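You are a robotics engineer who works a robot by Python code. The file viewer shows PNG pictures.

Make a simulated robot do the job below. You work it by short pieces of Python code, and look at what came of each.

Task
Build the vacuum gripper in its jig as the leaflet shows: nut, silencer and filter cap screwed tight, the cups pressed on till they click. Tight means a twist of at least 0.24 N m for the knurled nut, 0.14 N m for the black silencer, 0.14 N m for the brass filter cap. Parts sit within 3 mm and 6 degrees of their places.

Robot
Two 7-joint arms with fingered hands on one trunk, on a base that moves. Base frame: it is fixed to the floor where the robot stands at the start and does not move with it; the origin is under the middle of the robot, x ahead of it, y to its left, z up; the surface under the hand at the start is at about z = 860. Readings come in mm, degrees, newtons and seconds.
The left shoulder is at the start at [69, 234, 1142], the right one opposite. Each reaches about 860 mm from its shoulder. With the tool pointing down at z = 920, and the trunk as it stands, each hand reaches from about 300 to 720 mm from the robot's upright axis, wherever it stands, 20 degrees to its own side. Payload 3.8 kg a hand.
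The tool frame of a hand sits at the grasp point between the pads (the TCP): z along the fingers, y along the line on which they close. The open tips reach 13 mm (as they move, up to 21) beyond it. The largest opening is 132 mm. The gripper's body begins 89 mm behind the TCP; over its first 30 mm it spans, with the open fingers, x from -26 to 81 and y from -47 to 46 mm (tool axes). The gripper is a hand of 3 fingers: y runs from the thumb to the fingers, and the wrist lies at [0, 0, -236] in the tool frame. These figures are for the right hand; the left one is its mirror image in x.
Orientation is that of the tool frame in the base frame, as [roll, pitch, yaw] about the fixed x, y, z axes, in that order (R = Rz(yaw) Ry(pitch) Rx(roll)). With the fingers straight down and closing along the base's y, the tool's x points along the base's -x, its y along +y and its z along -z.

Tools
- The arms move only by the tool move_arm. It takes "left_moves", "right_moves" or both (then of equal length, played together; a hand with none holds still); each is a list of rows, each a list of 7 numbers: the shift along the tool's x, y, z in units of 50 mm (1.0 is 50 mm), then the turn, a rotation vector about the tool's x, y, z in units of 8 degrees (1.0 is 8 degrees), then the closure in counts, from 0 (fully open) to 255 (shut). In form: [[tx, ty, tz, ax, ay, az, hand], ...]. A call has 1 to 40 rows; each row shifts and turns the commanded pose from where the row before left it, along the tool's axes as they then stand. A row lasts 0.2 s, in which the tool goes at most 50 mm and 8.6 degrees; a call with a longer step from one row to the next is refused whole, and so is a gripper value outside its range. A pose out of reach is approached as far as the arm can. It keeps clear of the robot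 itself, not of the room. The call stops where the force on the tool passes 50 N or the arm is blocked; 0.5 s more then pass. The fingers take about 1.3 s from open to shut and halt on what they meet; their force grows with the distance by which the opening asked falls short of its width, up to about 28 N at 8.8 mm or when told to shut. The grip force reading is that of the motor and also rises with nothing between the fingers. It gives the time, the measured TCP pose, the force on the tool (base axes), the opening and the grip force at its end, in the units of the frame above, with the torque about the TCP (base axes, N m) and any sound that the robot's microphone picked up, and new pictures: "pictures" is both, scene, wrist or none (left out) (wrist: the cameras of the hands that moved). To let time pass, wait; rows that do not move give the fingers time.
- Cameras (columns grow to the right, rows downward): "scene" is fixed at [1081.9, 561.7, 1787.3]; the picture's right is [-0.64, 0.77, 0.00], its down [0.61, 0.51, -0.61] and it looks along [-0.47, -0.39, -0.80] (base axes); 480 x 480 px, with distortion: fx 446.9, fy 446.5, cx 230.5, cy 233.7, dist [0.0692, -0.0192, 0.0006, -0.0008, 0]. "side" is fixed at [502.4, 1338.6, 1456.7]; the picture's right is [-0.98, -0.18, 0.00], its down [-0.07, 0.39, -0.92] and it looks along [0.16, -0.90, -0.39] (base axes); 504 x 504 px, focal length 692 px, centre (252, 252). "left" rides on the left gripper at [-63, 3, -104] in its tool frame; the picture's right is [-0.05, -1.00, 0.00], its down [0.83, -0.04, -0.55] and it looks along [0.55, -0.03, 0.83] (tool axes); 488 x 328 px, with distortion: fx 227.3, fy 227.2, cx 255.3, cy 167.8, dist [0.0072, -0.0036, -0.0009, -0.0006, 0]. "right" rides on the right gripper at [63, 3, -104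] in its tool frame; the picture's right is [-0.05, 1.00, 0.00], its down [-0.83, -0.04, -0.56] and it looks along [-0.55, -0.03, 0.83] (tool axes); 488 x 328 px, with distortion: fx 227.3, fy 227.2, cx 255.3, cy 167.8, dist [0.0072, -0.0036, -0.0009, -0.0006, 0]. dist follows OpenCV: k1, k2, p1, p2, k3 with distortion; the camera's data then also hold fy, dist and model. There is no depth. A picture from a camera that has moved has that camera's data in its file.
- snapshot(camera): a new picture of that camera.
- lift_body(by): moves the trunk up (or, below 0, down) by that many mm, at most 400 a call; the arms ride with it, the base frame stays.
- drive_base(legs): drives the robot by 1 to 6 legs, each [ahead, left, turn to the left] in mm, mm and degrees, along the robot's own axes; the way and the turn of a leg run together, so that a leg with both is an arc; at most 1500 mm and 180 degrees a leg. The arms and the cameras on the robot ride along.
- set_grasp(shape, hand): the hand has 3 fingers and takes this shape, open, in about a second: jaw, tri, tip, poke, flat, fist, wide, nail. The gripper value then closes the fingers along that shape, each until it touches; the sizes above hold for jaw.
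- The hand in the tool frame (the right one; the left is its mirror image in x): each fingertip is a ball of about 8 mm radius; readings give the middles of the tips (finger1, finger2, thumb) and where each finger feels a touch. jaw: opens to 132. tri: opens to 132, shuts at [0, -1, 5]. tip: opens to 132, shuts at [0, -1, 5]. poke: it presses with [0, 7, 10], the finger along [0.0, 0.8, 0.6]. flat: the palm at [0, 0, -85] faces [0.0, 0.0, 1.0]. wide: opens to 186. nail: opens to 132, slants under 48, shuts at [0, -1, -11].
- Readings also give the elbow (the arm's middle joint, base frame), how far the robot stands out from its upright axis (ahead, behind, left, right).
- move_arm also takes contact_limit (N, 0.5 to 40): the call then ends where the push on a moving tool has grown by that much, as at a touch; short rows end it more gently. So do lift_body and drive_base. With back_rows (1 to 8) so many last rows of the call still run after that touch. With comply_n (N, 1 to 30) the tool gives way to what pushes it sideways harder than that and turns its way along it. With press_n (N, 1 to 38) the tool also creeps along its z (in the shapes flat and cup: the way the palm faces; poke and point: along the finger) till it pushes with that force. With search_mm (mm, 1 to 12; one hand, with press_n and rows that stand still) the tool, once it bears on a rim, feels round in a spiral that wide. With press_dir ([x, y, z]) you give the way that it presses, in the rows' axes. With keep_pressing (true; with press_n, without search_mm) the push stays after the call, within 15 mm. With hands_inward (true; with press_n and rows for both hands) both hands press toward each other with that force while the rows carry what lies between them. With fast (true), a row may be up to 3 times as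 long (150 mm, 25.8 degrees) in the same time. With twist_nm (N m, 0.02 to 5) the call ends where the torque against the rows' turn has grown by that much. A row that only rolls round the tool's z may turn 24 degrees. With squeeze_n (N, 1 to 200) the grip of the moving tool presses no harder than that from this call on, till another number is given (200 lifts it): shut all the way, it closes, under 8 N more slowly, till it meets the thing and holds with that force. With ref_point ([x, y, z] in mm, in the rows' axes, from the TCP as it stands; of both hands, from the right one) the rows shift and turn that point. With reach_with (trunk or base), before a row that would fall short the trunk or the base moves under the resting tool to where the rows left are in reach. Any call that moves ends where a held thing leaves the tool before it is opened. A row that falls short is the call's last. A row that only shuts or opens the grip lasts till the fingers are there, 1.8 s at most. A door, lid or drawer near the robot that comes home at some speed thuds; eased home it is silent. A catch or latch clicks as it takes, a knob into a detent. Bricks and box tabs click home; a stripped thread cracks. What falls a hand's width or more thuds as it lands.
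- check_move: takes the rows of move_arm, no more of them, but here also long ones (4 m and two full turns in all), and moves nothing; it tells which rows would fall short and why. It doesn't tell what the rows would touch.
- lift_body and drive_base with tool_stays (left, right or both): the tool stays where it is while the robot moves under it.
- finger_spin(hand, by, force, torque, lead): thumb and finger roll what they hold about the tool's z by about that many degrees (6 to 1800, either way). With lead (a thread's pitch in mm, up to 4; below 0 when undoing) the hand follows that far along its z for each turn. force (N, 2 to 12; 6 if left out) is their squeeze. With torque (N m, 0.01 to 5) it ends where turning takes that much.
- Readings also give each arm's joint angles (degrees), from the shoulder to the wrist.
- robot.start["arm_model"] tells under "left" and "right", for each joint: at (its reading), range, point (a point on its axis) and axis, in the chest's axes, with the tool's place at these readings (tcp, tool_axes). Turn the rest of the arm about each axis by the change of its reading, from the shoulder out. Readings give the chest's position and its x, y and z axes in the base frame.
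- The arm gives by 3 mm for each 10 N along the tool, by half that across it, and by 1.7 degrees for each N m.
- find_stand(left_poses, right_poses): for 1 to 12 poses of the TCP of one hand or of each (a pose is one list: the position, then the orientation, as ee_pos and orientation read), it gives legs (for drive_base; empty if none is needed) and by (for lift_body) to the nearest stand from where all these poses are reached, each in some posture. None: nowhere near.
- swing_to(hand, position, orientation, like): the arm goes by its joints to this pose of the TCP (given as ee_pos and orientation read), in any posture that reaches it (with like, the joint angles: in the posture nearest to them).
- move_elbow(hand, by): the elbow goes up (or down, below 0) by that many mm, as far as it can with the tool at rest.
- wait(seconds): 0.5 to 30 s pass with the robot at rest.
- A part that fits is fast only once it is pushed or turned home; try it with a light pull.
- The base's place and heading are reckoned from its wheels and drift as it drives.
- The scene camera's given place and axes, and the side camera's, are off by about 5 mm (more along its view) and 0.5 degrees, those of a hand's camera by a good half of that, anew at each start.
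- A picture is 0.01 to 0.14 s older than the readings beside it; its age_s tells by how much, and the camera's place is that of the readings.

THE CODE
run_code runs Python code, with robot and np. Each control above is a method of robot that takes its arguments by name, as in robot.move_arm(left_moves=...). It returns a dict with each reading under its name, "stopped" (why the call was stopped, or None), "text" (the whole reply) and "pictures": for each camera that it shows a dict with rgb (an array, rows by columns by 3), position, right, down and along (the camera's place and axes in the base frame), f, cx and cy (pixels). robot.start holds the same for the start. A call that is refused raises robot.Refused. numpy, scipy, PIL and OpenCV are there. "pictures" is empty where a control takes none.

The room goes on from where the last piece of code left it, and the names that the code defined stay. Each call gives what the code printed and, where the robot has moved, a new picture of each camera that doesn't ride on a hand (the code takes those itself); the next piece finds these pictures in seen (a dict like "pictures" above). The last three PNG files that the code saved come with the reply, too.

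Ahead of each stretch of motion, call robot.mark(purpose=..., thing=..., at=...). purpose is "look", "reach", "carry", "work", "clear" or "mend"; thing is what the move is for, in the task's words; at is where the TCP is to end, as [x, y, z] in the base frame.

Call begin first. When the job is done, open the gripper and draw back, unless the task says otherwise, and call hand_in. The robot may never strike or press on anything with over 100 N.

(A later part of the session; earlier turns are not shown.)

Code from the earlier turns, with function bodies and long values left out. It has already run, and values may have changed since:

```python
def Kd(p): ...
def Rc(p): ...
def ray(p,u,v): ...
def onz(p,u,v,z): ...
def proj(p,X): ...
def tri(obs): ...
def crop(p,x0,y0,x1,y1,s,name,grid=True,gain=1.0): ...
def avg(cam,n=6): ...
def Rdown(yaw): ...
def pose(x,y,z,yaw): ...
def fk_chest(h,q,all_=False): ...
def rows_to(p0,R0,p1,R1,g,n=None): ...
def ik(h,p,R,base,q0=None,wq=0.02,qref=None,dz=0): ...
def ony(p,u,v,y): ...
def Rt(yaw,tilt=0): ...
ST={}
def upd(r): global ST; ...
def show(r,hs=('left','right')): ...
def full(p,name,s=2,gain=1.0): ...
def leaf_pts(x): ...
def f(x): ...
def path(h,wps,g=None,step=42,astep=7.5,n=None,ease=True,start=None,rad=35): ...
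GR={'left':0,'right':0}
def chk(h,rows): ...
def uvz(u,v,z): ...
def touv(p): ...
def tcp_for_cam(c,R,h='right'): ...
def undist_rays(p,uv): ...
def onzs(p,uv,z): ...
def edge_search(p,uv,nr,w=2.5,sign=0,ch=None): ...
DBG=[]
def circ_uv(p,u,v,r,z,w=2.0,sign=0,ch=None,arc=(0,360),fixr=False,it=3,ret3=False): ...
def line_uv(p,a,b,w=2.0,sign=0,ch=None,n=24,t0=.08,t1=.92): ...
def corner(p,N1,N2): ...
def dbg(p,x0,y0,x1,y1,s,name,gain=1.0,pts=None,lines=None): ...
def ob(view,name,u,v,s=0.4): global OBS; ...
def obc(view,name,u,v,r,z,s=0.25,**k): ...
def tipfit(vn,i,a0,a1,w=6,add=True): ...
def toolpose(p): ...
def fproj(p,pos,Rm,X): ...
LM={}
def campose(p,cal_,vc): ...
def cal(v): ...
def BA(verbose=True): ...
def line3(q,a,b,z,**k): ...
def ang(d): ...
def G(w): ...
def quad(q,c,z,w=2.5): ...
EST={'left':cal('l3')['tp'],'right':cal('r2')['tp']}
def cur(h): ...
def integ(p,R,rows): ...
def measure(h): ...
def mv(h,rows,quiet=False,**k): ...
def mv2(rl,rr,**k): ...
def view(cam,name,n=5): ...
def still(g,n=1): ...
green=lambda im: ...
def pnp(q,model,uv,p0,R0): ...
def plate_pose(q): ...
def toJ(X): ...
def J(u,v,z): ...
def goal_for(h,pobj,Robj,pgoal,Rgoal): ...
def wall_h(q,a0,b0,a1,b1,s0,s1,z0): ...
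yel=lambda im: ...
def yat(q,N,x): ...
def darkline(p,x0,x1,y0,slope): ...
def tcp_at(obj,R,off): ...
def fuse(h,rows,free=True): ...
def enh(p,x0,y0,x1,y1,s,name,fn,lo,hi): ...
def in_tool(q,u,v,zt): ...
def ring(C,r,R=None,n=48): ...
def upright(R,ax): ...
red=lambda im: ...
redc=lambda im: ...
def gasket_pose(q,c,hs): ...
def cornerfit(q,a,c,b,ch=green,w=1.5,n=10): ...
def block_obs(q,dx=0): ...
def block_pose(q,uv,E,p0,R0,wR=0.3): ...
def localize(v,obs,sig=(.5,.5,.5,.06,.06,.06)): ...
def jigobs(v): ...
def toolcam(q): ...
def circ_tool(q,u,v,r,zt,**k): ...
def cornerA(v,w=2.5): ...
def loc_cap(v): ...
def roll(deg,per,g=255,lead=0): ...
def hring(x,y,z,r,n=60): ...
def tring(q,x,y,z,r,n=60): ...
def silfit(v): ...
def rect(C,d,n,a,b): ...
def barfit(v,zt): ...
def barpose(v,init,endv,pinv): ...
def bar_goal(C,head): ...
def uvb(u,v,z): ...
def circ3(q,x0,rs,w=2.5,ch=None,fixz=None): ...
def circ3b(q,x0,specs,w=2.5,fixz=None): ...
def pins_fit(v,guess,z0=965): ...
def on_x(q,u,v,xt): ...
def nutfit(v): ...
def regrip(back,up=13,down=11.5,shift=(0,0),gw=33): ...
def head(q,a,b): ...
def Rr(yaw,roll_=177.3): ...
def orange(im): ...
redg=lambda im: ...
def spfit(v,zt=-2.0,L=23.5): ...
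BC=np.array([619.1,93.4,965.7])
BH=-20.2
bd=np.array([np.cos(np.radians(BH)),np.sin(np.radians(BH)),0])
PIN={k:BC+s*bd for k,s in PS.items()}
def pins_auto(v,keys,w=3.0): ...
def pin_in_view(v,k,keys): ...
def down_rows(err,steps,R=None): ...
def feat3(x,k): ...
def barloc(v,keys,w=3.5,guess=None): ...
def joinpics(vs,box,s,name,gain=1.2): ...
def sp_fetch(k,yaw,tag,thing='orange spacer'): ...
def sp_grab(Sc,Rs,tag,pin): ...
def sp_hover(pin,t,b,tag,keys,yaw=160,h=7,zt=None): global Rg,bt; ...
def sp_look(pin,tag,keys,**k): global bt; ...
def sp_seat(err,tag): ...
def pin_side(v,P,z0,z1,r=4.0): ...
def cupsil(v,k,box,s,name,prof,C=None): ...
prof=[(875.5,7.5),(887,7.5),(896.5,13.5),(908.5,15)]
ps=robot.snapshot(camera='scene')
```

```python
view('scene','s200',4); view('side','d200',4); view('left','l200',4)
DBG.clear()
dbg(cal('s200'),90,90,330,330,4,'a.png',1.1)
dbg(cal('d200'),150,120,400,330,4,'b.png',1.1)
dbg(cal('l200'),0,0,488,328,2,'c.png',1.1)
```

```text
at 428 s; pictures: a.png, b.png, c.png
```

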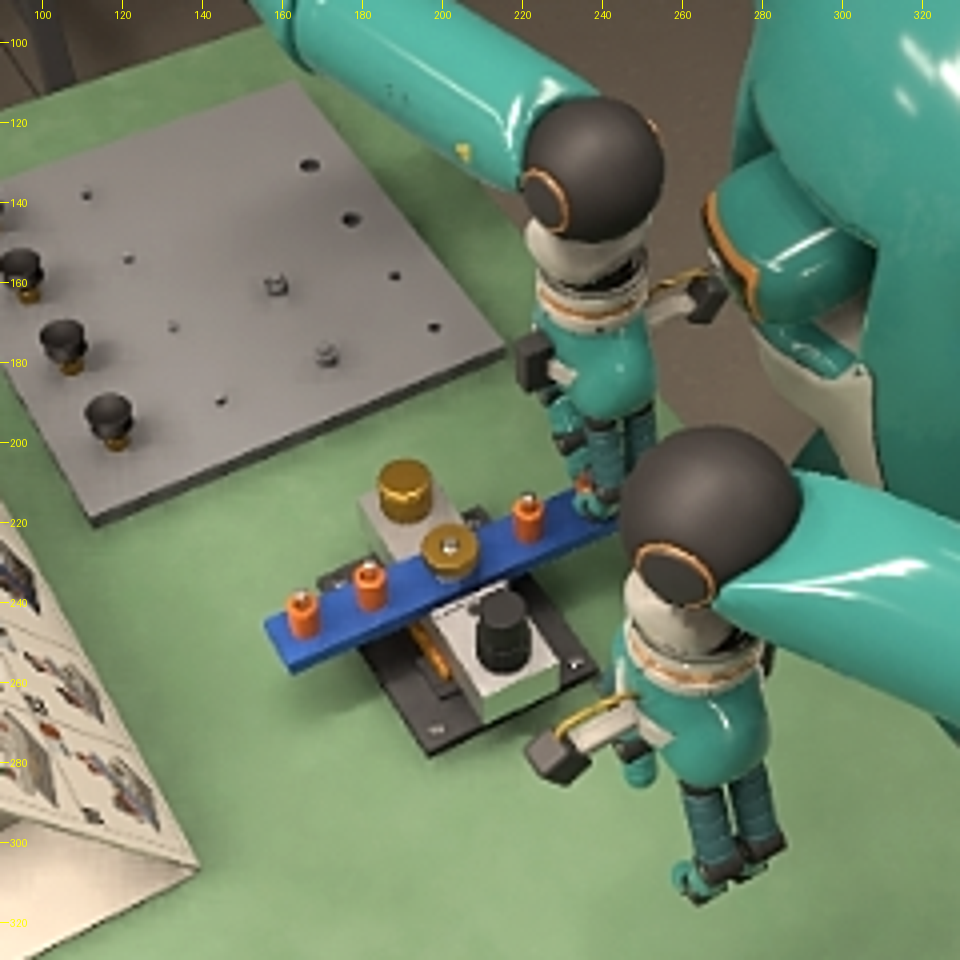

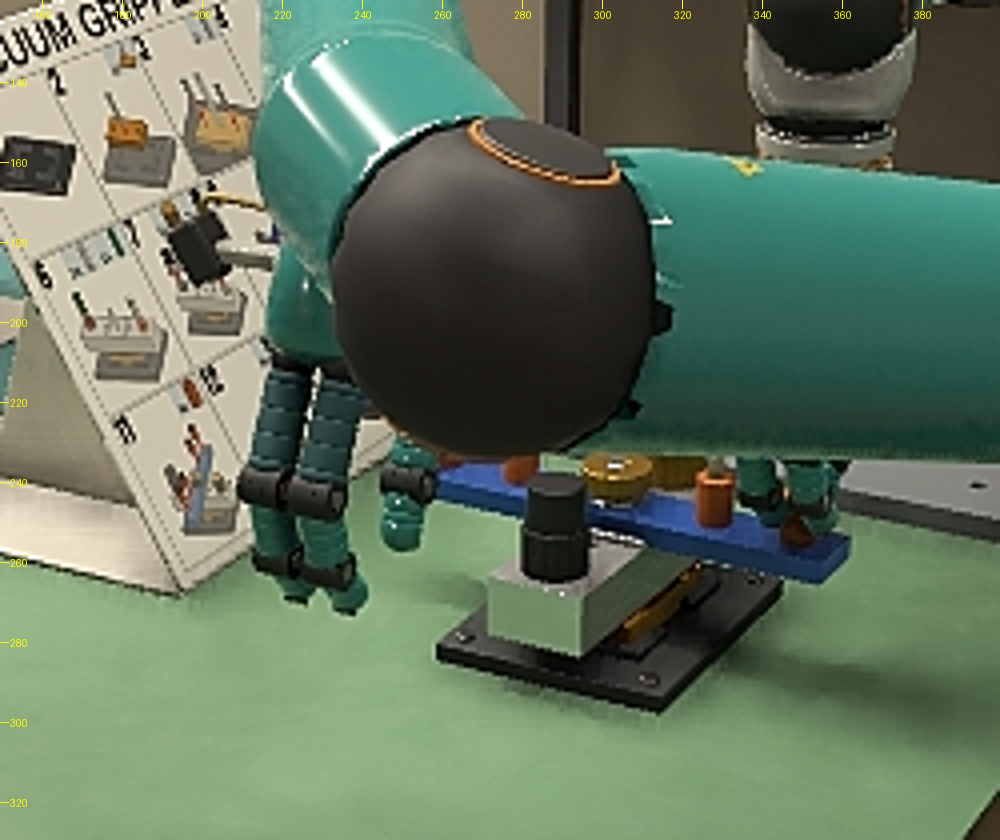

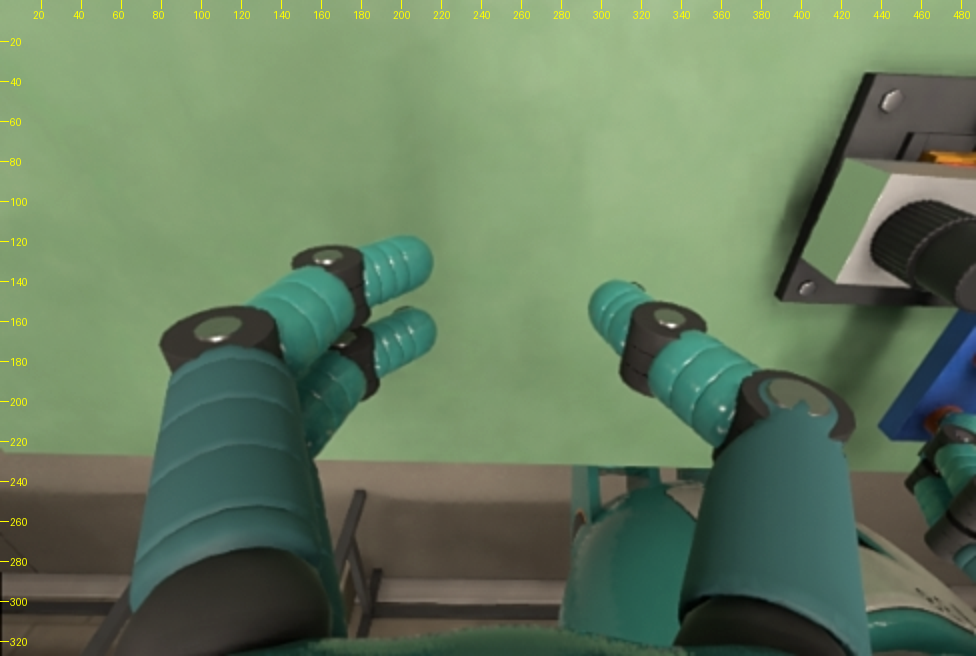

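```python
print(ST['text'])
bn=np.array([-bd[1],bd[0],0])
def bpt(u,v,z): return np.array([*(BC+bd*u+bn*v)[:2],z])
RL=Rdown(159.8)
print(robot.check_move(left_moves=path('left',[(bpt(80,0,1000),RL),(bpt(80,0,932),RL)]))['text'])
print(robot.check_move(left_moves=path('left',[(bpt(-90,150,1020),RL),(bpt(-90,0,1020),RL),(bpt(-90,0,932),RL)]))['text'])
```

```text
clock: 427.6
left_ee_pos: [701.5, 320.1, 998.1]
left_orientation: [-179.8, 0.1, 160.4]
left_ft_force: [-0.7, -0.2, -0.3]
left_moment: [-0.03, 0.0, -0.03]
left_gripper_width: 43.3
left_grip_force: 0.0
left_shape: jaw
left_fingertips: [[-12.3, 29.1, 5.3], [11.6, 29.9, 5.0], [-0.4, -32.3, 5.5]]
left_joint angles: [82.4, 98.7, -47.3, 124.4, -72.7, 93.3, -33.0]
left_elbow: [607.0, 602.9, 1209.1]
right_ee_pos: [527.1, 124.2, 950.6]
right_orientation: [179.1, -0.6, 159.8]
right_ft_force: [1.7, -0.7, 1.0]
right_moment: [0.03, 0.01, 0.0]
right_gripper_width: 7.7
right_grip_force: 6.6
right_shape: tip
right_fingertips: [[11.9, 9.8, 5.2], [-11.7, 13.3, 4.8], [0.3, -11.9, 3.4]]
right_touch: [[6.5, 7.6, 4.4], [-8.8, 9.1, 5.3], [0.1, -5.3, 3.6]]
right_joint angles: [111.5, 25.9, -68.7, 111.8, 95.7, -92.8, 13.3]
right_elbow: [465.9, -171.5, 1166.8]
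right joints allow a turn about the tool's z of: [160.0, -180.0]
trunk travel left (down, up): [-428.0, 54.0]
robot x, y, heading: [211.3, 198.4, -27.1]
stands out: [467.0, 280.0, 608.0, 307.0]
chest position: [233.3, 189.8, 1130.4]
chest axes: [[0.8407, -0.425, -0.3355], [0.4511, 0.8925, 0.0], [0.2994, -0.1514, 0.942]]
stopped in row 14 (right hand): the force on the tool changed by as much as was asked; the commanded pose now lies on the row's line, as far along as the tool got
every row is in reach
left fingertips at the last pose, as now bent (base frame): [[716.0, 89.0, 926.0], [694.0, 98.0, 927.0], [684.0, 35.0, 927.0]]
left hand would fall short: row 6, 7, 8 (row 6: the arm would meet the other arm; short by 26.0 mm and 0.0 degrees; the last pose is in reach with the trunk moved by -200.0 mm; with reach_with the robot looks for a place from which the rows are in reach)
left fingertips at the last pose, as now bent (base frame): [[557.0, 148.0, 925.0], [534.0, 156.0, 926.0], [524.0, 94.0, 926.0]]
at 428 s; pictures: scene, side
```

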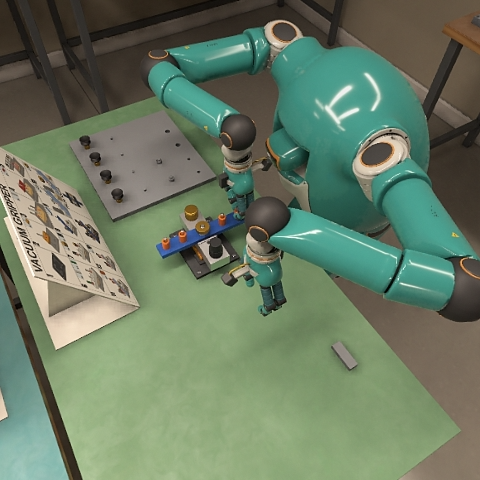

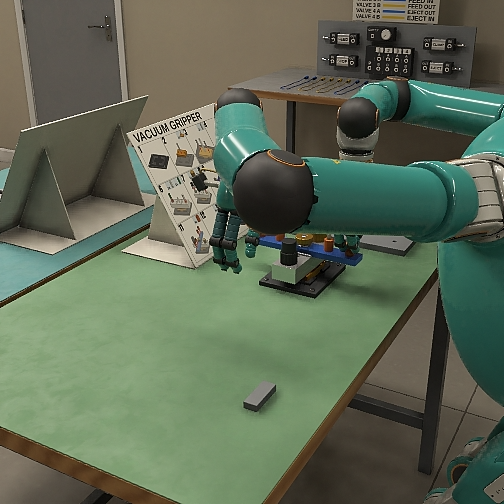

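```python
p0,R0=cur('right');S=LM['cup1'];Rs=Rdown(160);T=np.array([S[0],S[1],907.5])
robot.mark(purpose='clear',thing='orange spacer',at=[p0[0],p0[1],995])
mv('right',[[0,0,0,0,0,0,G(24)]],quiet=True)
robot.mark(purpose='reach',thing='suction cup (right hand), blue bar to steady it (left hand)',at=list(T))
d=(T-p0)*[1,1,0];d/=np.linalg.norm(d)
wr=[([p0[0],p0[1],998],R0),([*(p0+d*130)[:2],1000],Rs),([T[0],T[1],965],Rs),(T+[0,0,22],Rs)]
rr=path('right',wr,g=G(42),rad=22)
for w in rr[:2]: w[6]=G(24)
n=len(rr)
TL=bpt(80,0,933)
rl=still(GR['left'],2)+path('left',[(bpt(80,0,1000),RL),(TL+[0,0,10],RL)],g=G(52),rad=22,n=n-2)
print(n,max(np.linalg.norm(w[:3])*50 for w in rl))
t=robot.check_move(left_moves=rl,right_moves=rr)['text'];print(t)
if t.count('fall short')==0:
    mv2(rl,rr)
    view('right','r200',6);view('left','l201',6);DBG.clear()
    q=cal('r200');dbg(q,170,60,350,240,5,'a.png',1.3,lines=[proj(q,hring(S[0],S[1],908.5,14.7))])
    q=cal('l201');dbg(q,130,40,380,300,4,'b.png',1.1,pts=[proj(q,PIN[k])[0] for k in PIN],lines=[proj(q,np.array([bpt(115,18,931),bpt(115,-18,931),bpt(-115,-18,931),bpt(-115,18,931),bpt(115,18,931)]))])
```

```text
11 39.00081010614739
every row is in reach
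left fingertips at the last pose, as now bent (base frame): [[716.0, 89.0, 937.0], [694.0, 98.0, 938.0], [684.0, 35.0, 938.0]]
right fingertips at the last pose, as now bent (base frame): [[655.0, -150.0, 926.0], [677.0, -158.0, 926.0], [651.0, -194.0, 927.0]]
stopped: None | clock 431.5
left pos [694.5, 65.6, 944.1] ori [179.8, 0.5, 159.8] F [0.9, 1.2, -0.5] M [-0.03, -0.01, 0.0] w 51.2 g 0.1
   tips [[-12.7, 34.0, 4.5], [11.6, 33.6, 4.8], [-0.3, -35.4, 5.3]] q [100.2, 50.8, -64.1, 99.9, -88.7, 96.7, -12.3]
right pos [659.4, -172.1, 930.6] ori [180.0, -0.1, 159.8] F [-0.3, -0.1, -0.7] M [0.01, 0.03, -0.03] w 42.4 g 0.1
   tips [[11.2, 30.0, 5.4], [-11.0, 29.9, 5.2], [-0.5, -31.1, 4.3]] q [100.7, 48.8, -66.5, 81.4, 89.6, -94.6, -42.4]
   extra {"left joints allow a turn about the tool's z of": [160.0, -180.0], "right joints allow a turn about the tool's z of": [210.0, -130.0]}
left est [693.96  65.25 943.94] [179.81   0.42 159.82] innov [-0.24 -0.58  1.04] [ 0.04 -0.51  0.02] 0.9
right est [ 658.64 -171.99  930.71] [179.99  -0.08 159.89] innov [-0.89  1.83  1.21] [ 0.03  0.07 -0.11] 1.0
at 431 s; pictures: scene, side, a.png, b.png
```

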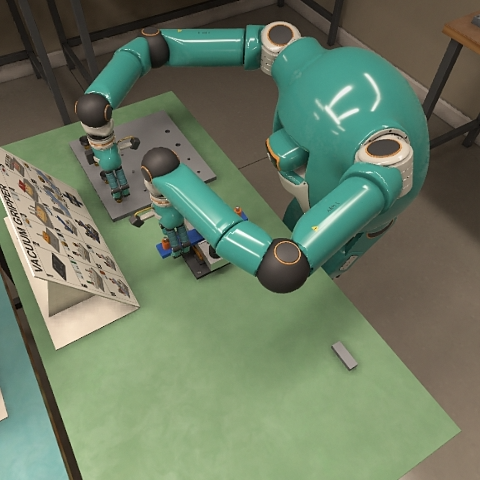

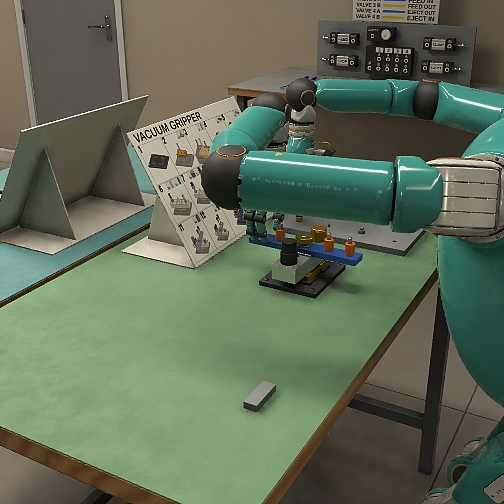

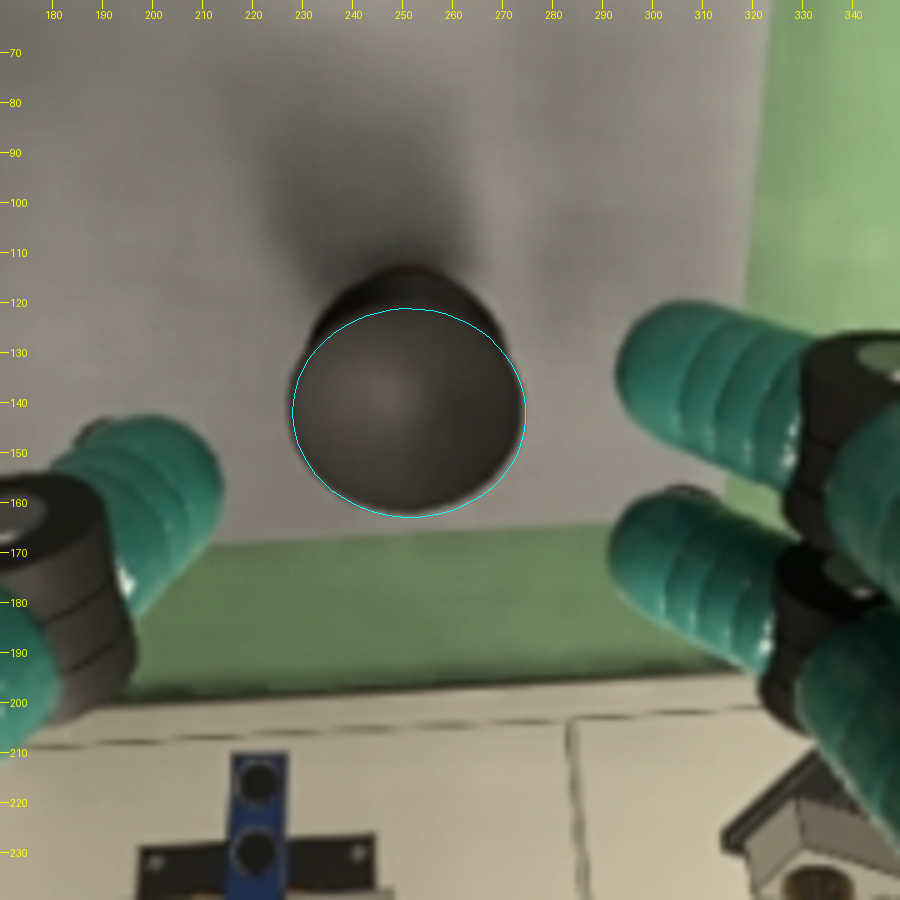

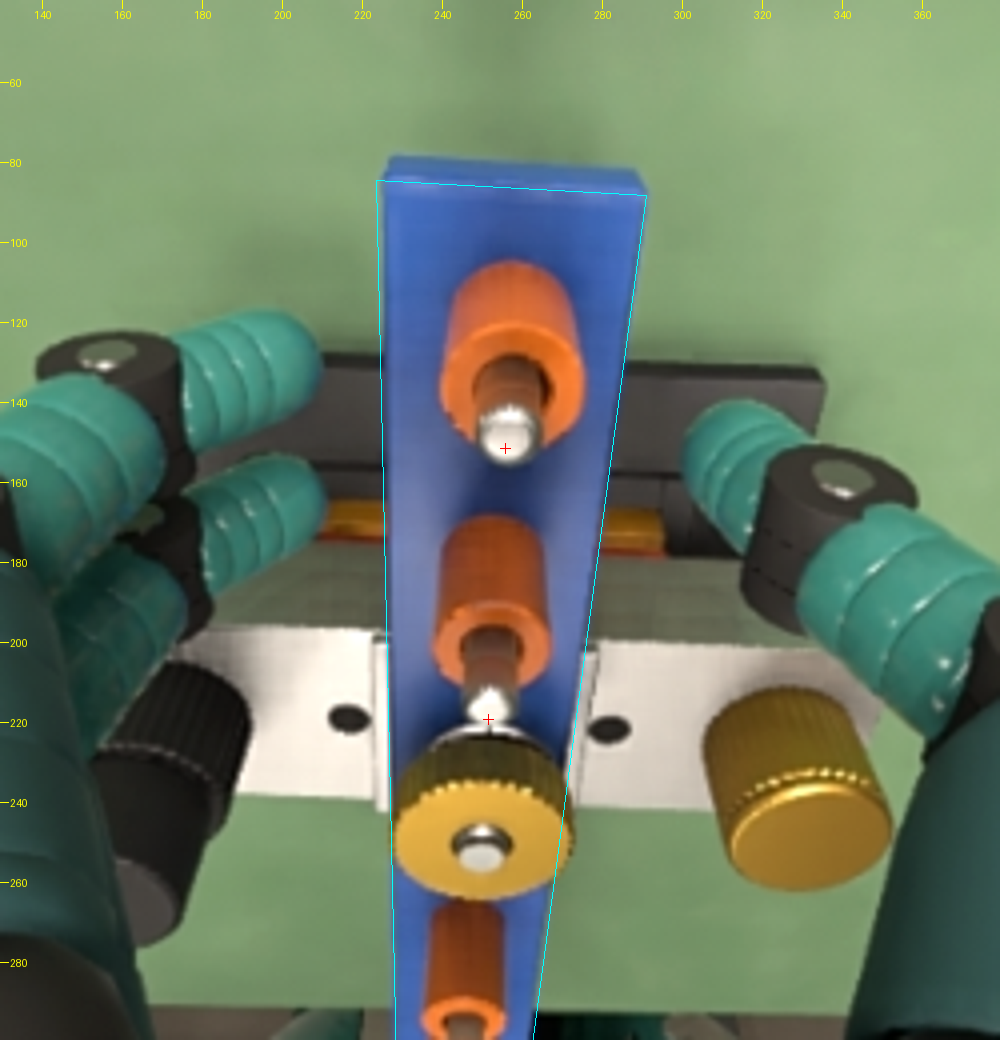

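```python
def cup_loc(tag,S):
    q=cal(tag);u=proj(q,S)[0]
    c=circ_uv(q,u[0],u[1],14.6,908.3,w=3.5,arc=(-130,90),ret3=True,sign=1);print('cup',c[0].round(2),round(c[1],2),round(c[2],2));return c[0]
DBG.clear();C=cup_loc('r200',LM['cup1']);dbg(cal('r200'),200,90,310,190,7,'a.png',1.6)
```

```text
cup [ 658.65 -174.04  908.3 ] 14.9 0.1
at 431 s; pictures: a.png
```

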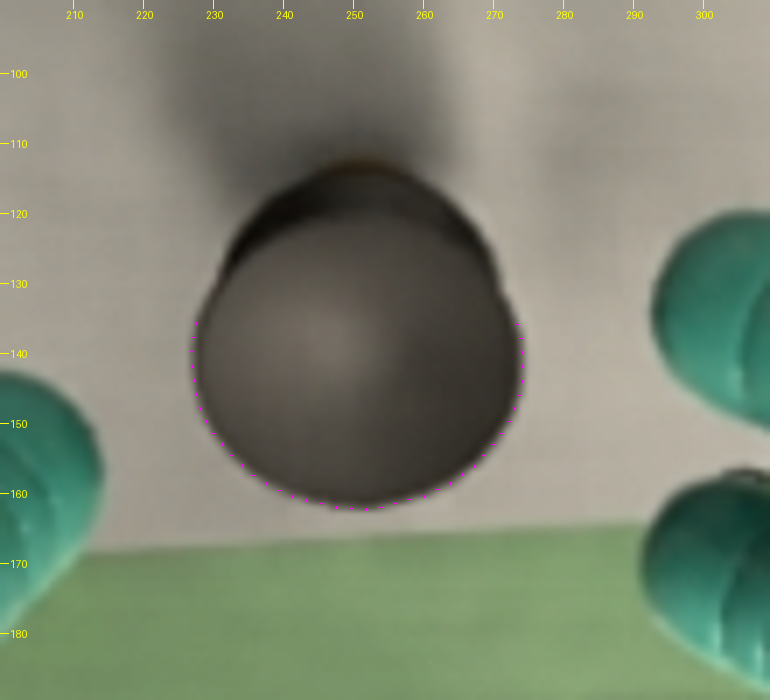

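```python
Rs=Rdown(160);T=tcp_at([C[0],C[1],901.6],Rs,[0,1.2,5])
TL=bpt(80,0.7,932)
rr=path('right',[(T+[0,0,13],Rs),(T,Rs)],n=3,rad=3);rl=path('left',[(TL,RL)],n=3)
mv2(rl,rr)
r=mv2(still(255,3),still(255,3),squeeze_n=16)
print(r.get('right_touch'),r.get('left_touch'))
view('right','r201',6);view('left','l202',6);DBG.clear()
q=cal('r201');dbg(q,170,80,350,260,5,'a.png',1.5)
q=cal('l202');dbg(q,130,40,380,300,4,'b.png',1.1,pts=[proj(q,PIN[k])[0] for k in PIN],lines=[proj(q,np.array([bpt(115,18,931),bpt(115,-18,931),bpt(-115,-18,931),bpt(-115,18,931),bpt(115,18,931)]))])
```

```text
stopped: None | clock 432.5
left pos [695.4, 66.8, 931.3] ori [179.9, -0.3, 159.9] F [0.2, 0.8, 0.0] M [0.02, 0.02, 0.01] w 51.2 g 0.0
   tips [[-12.7, 34.0, 4.5], [11.6, 33.6, 4.8], [-0.3, -35.4, 5.3]] q [99.0, 50.7, -64.5, 99.6, -89.2, 95.7, -12.9]
right pos [659.5, -177.3, 906.4] ori [180.0, -0.1, 159.8] F [-0.7, 0.6, 0.4] M [0.01, 0.02, -0.04] w 42.4 g 0.0
   tips [[11.2, 30.0, 5.4], [-11.0, 29.9, 5.2], [-0.5, -31.1, 4.3]] q [98.5, 48.4, -67.1, 81.0, 88.0, -92.6, -43.0]
   extra {"left joints allow a turn about the tool's z of": [150.0, -180.0], "right joints allow a turn about the tool's z of": [210.0, -120.0]}
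left est [695.1   66.95 931.93] [-180.     -0.16  159.84] innov [ 1.23  0.93 -0.14] [0.1  0.28 0.07] 0.55
right est [ 659.62 -177.02  906.63] [179.99  -0.03 159.87] innov [ 1.38 -1.85  0.03] [ 0.02  0.02 -0.13] 1.0
stopped: None | clock 434.2
left pos [697.2, 68.6, 937.4] ori [-180.0, 0.0, 160.0] F [6.0, 2.0, 19.3] M [0.33, -0.1, -0.21] w 15.9 g 7.6
   tips [[-12.1, 17.3, 6.2], [11.6, 16.8, 6.7], [-0.1, -18.3, 4.9]] q [99.5, 50.8, -64.2, 99.3, -89.0, 96.2, -13.2]
right pos [659.7, -176.8, 909.6] ori [179.9, 0.2, 160.0] F [4.1, -0.2, 10.3] M [-0.02, -0.21, -0.08] w 15.3 g 0.0
   tips [[12.0, 18.9, 5.8], [-11.6, 13.6, 5.8], [0.4, -18.6, 4.3]] q [98.7, 48.4, -67.0, 80.9, 88.1, -92.7, -43.1]
   extra {'left_mean force': [1.68, -0.24, 6.1], 'right_mean force': [-0.31, -0.35, 3.73], "left joints allow a turn about the tool's z of": [150.0, -180.0], "right joints allow a turn about the tool's z of": [210.0, -120.0]}
left est [696.98  67.83 937.61] [179.97  -0.1  159.89] innov [1.88 0.89 5.68] [ 0.01 -0.07  0.04] 1.0
right est [ 659.72 -176.93  907.33] [179.97   0.07 159.9 ] innov [0.27 0.26 2.  ] [-0.04 -0.27  0.1 ] 0.35
None None
at 437 s; pictures: scene, side, a.png, b.png
```

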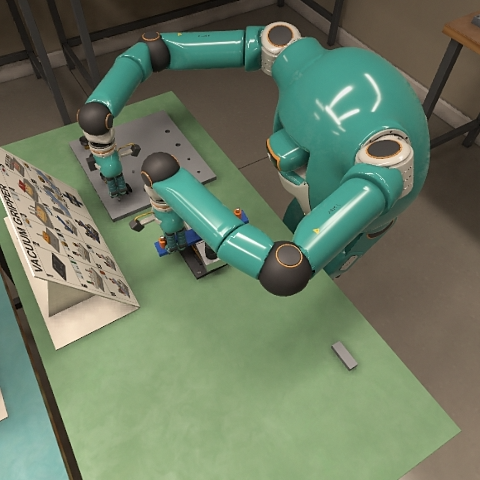

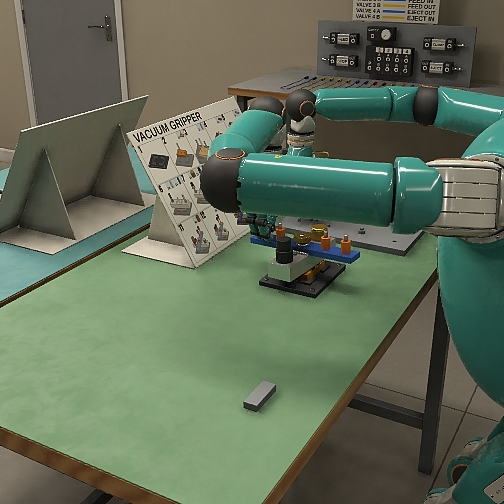

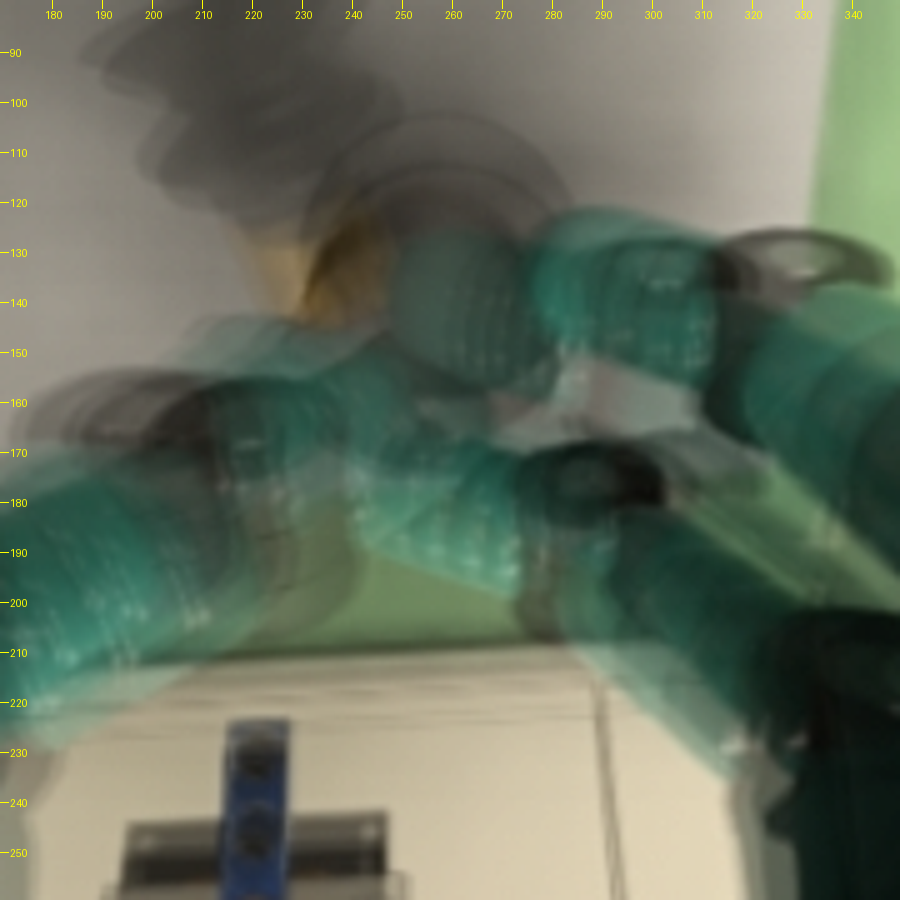

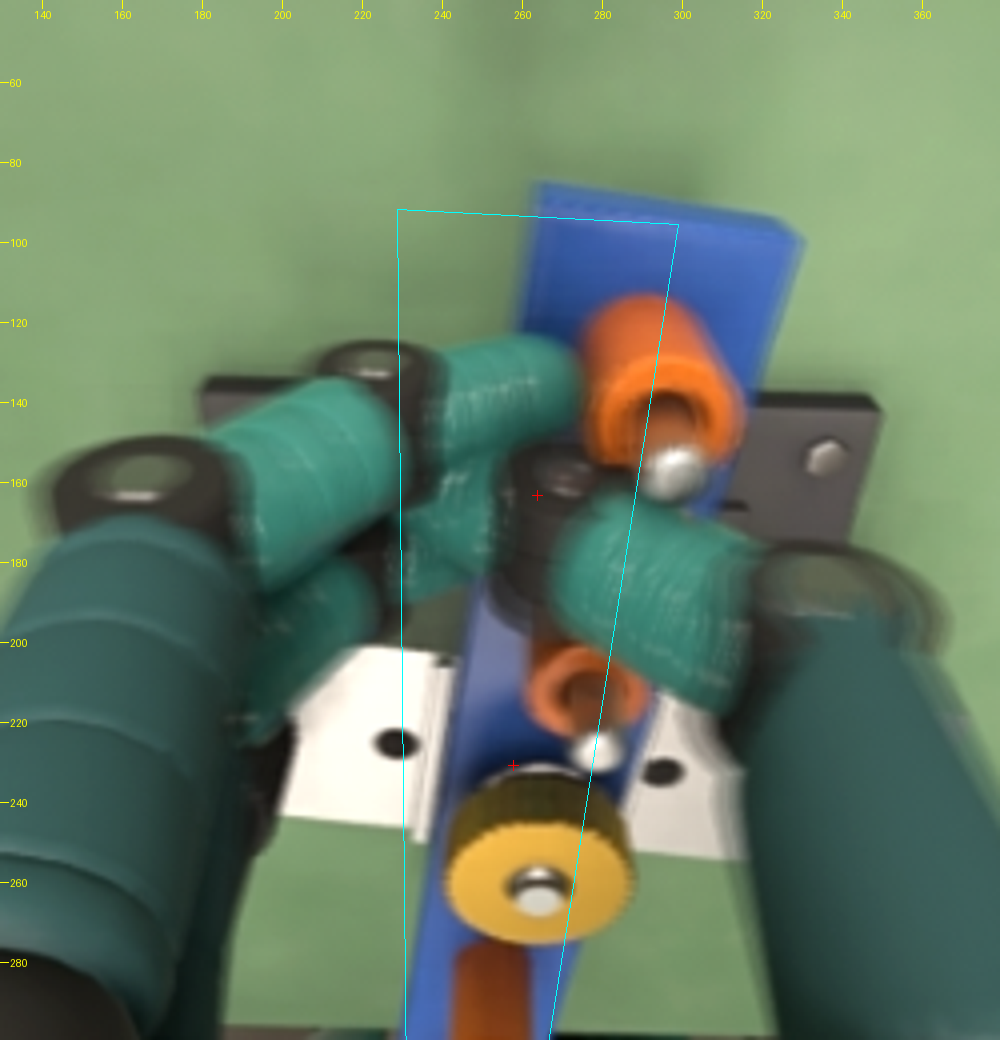

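```python
r=upd(robot.wait(seconds=0.5));print(r['text'])
for h in('left','right'): EST[h]=measure(h)
view('right','r202',4);view('left','l203',4);view('scene','s201',4);view('side','d201',4);DBG.clear()
q=cal('r202');dbg(q,120,20,380,280,4,'a.png',1.4)
q=cal('l203');dbg(q,100,40,420,328,3,'b.png',1.1,pts=[proj(q,PIN[k])[0] for k in PIN],lines=[proj(q,np.array([bpt(115,18,931),bpt(115,-18,931),bpt(-115,-18,931),bpt(-115,18,931),bpt(115,18,931)]))])
dbg(cal('d201'),230,195,380,310,7,'c.png',1.1)
```

```text
clock: 439.4
left_ee_pos: [701.6, 74.1, 938.3]
left_orientation: [179.2, 0.1, 159.5]
left_ft_force: [8.6, 10.6, 6.7]
left_mean force: [10.47, 11.73, 13.94]
left_moment: [-0.34, 0.34, -0.14]
left_gripper_width: 0.0
left_grip_force: 16.1
left_shape: jaw
left_fingertips: [[-12.4, -0.9, 3.2], [12.7, 2.1, 4.1], [-0.2, 6.5, -0.9]]
left_touch: [-, [12.8, 3.0, 9.5], -]
left_joint angles: [99.6, 51.2, -64.4, 99.4, -89.1, 96.9, -13.7]
left_elbow: [705.3, 364.1, 1142.7]
right_ee_pos: [659.4, -175.7, 907.2]
right_orientation: [-179.9, 0.0, 159.9]
right_ft_force: [0.3, 0.0, -0.1]
right_mean force: [-0.14, 0.16, -0.34]
right_moment: [-0.02, -0.03, -0.04]
right_gripper_width: 0.1
right_grip_force: 16.3
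right_shape: tip
right_fingertips: [[12.3, 2.0, 4.9], [-12.1, 2.4, 5.0], [-0.3, -4.3, 4.0]]
right_joint angles: [98.6, 48.4, -67.1, 81.0, 88.0, -92.6, -43.0]
right_elbow: [382.2, -288.9, 1130.9]
trunk travel left (down, up): [-428.0, 54.0]
robot x, y, heading: [211.3, 198.5, -27.1]
stands out: [618.0, 280.0, 436.0, 424.0]
chest position: [234.1, 191.1, 1130.2]
chest axes: [[0.84, -0.425, -0.3373], [0.4509, 0.8926, -0.0016], [0.3017, -0.1508, 0.9414]]
at 442 s; pictures: scene, side, a.png, b.png, c.png
```

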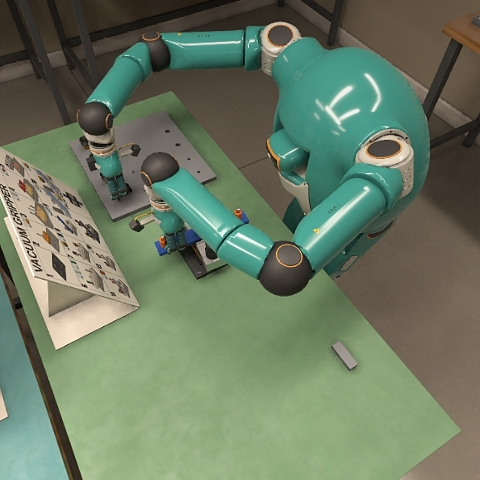

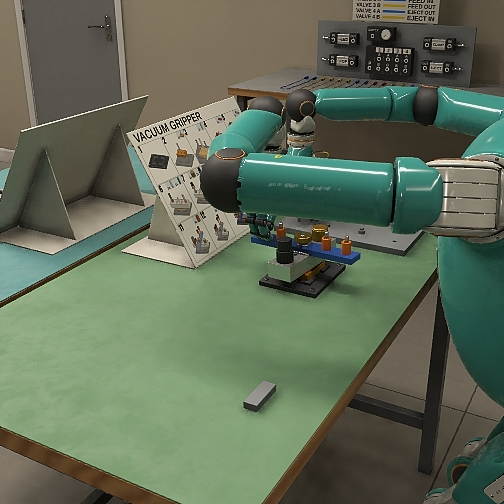

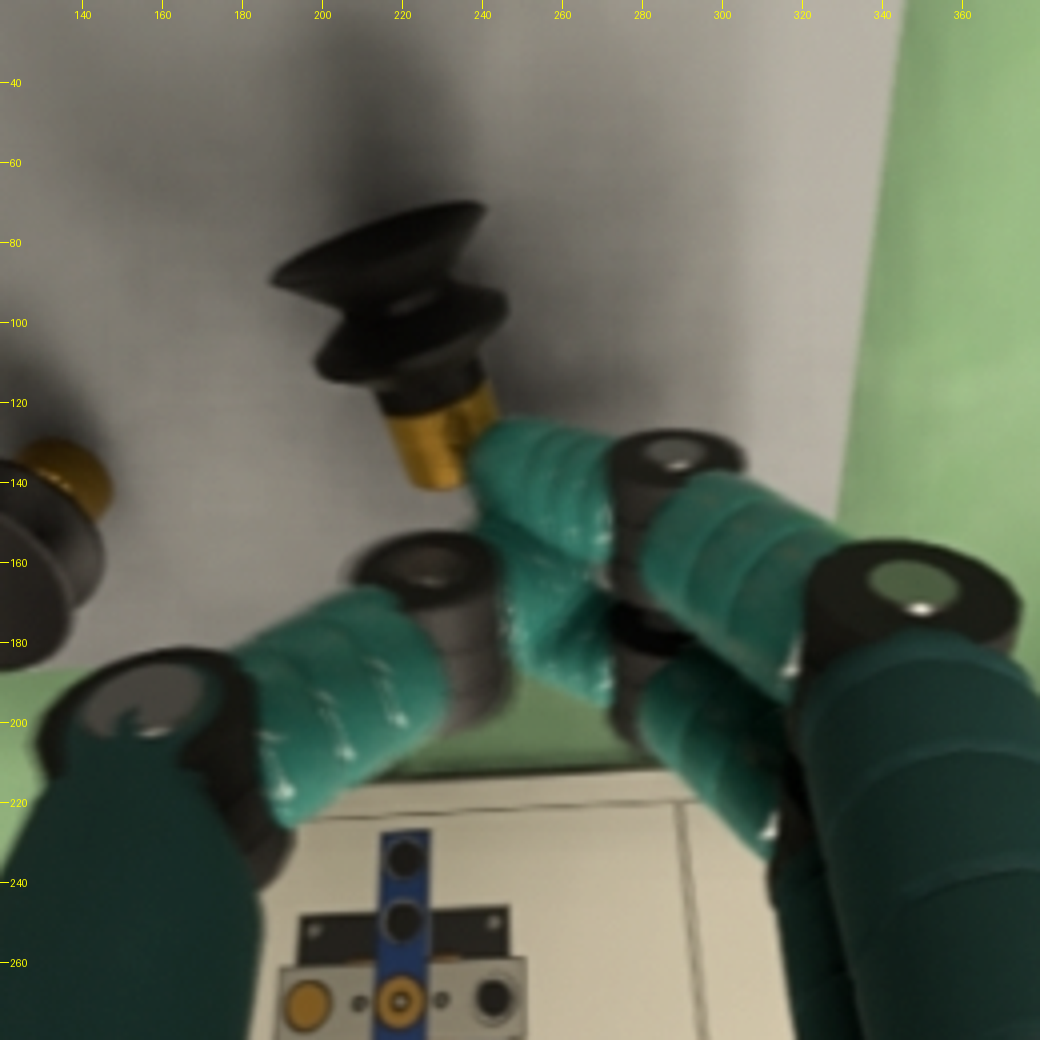

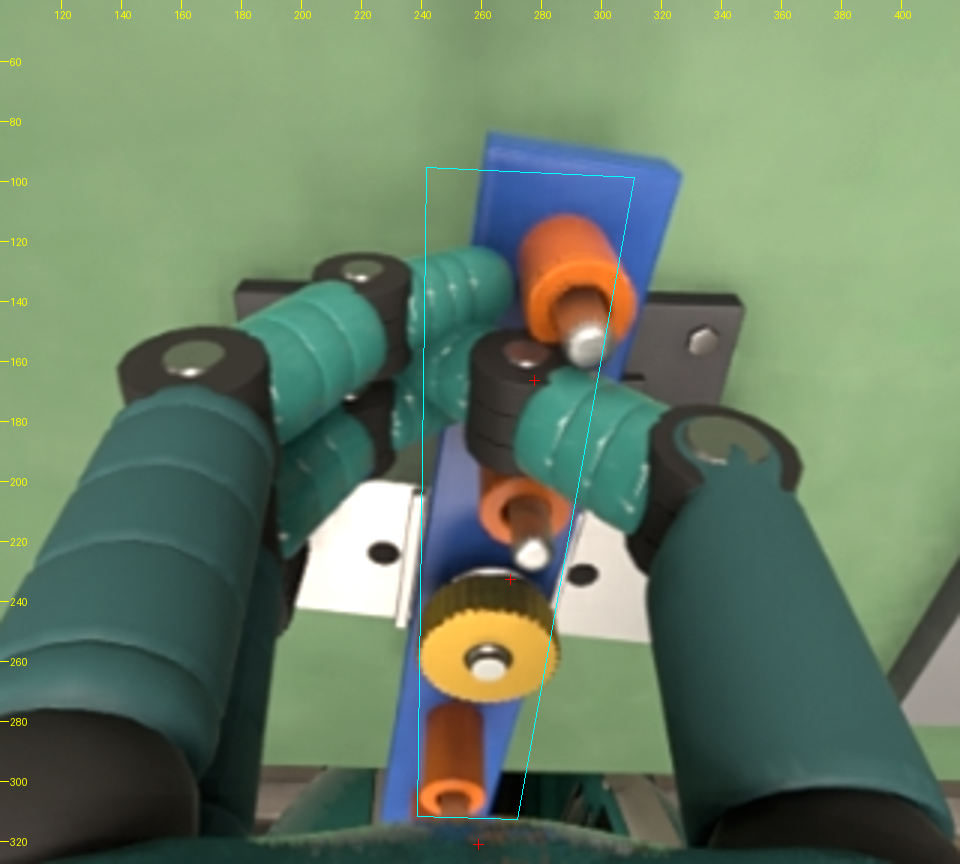

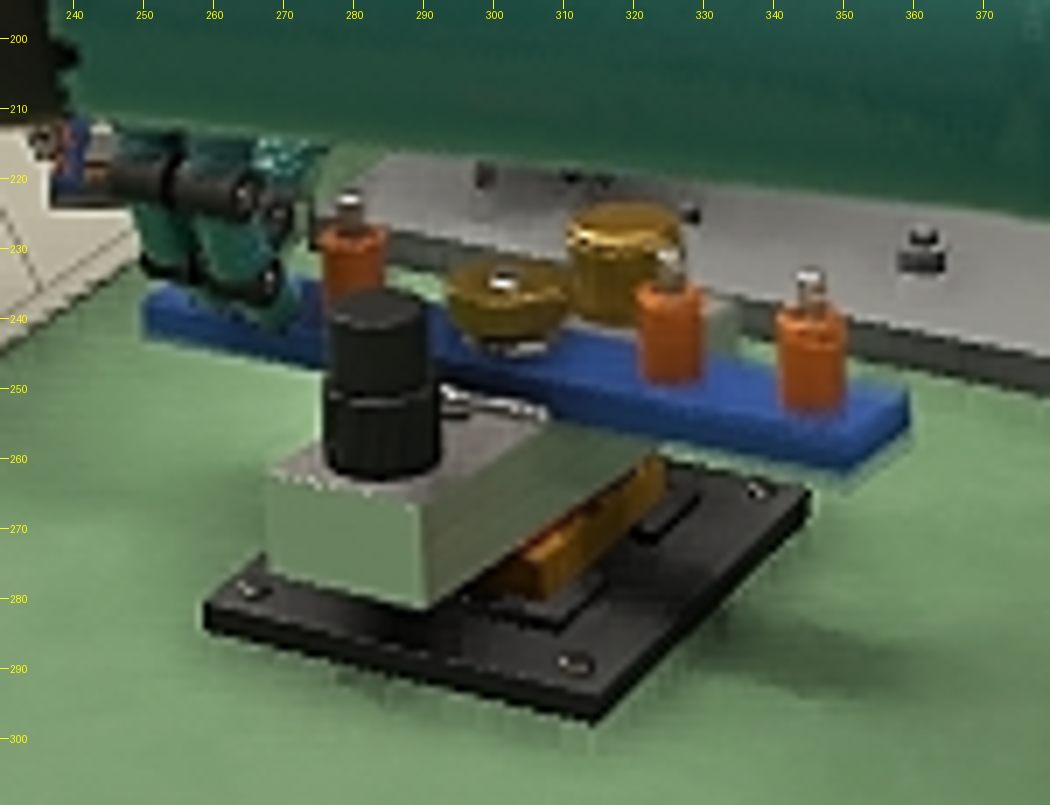

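```python
q=cal('l203');DBG.clear()
J=[LM[k] for k in('jA','jB','jC','jD')]
dbg(q,170,70,360,250,6,'a.png',1.2,pts=[proj(q,j)[0] for j in J])
dbg(q,170,180,360,328,6,'b.png',1.2)
dbg(cal('s201'),145,195,265,290,9,'c.png',1.2,pts=[proj(cal('s201'),j)[0] for j in J])
print(EST['left'][0],EST['left'][1].as_euler('xyz',degrees=True))
```

```text
[700.59  73.47 937.94] [179.37   0.09 159.53]
at 442 s; pictures: a.png, b.png, c.png
```

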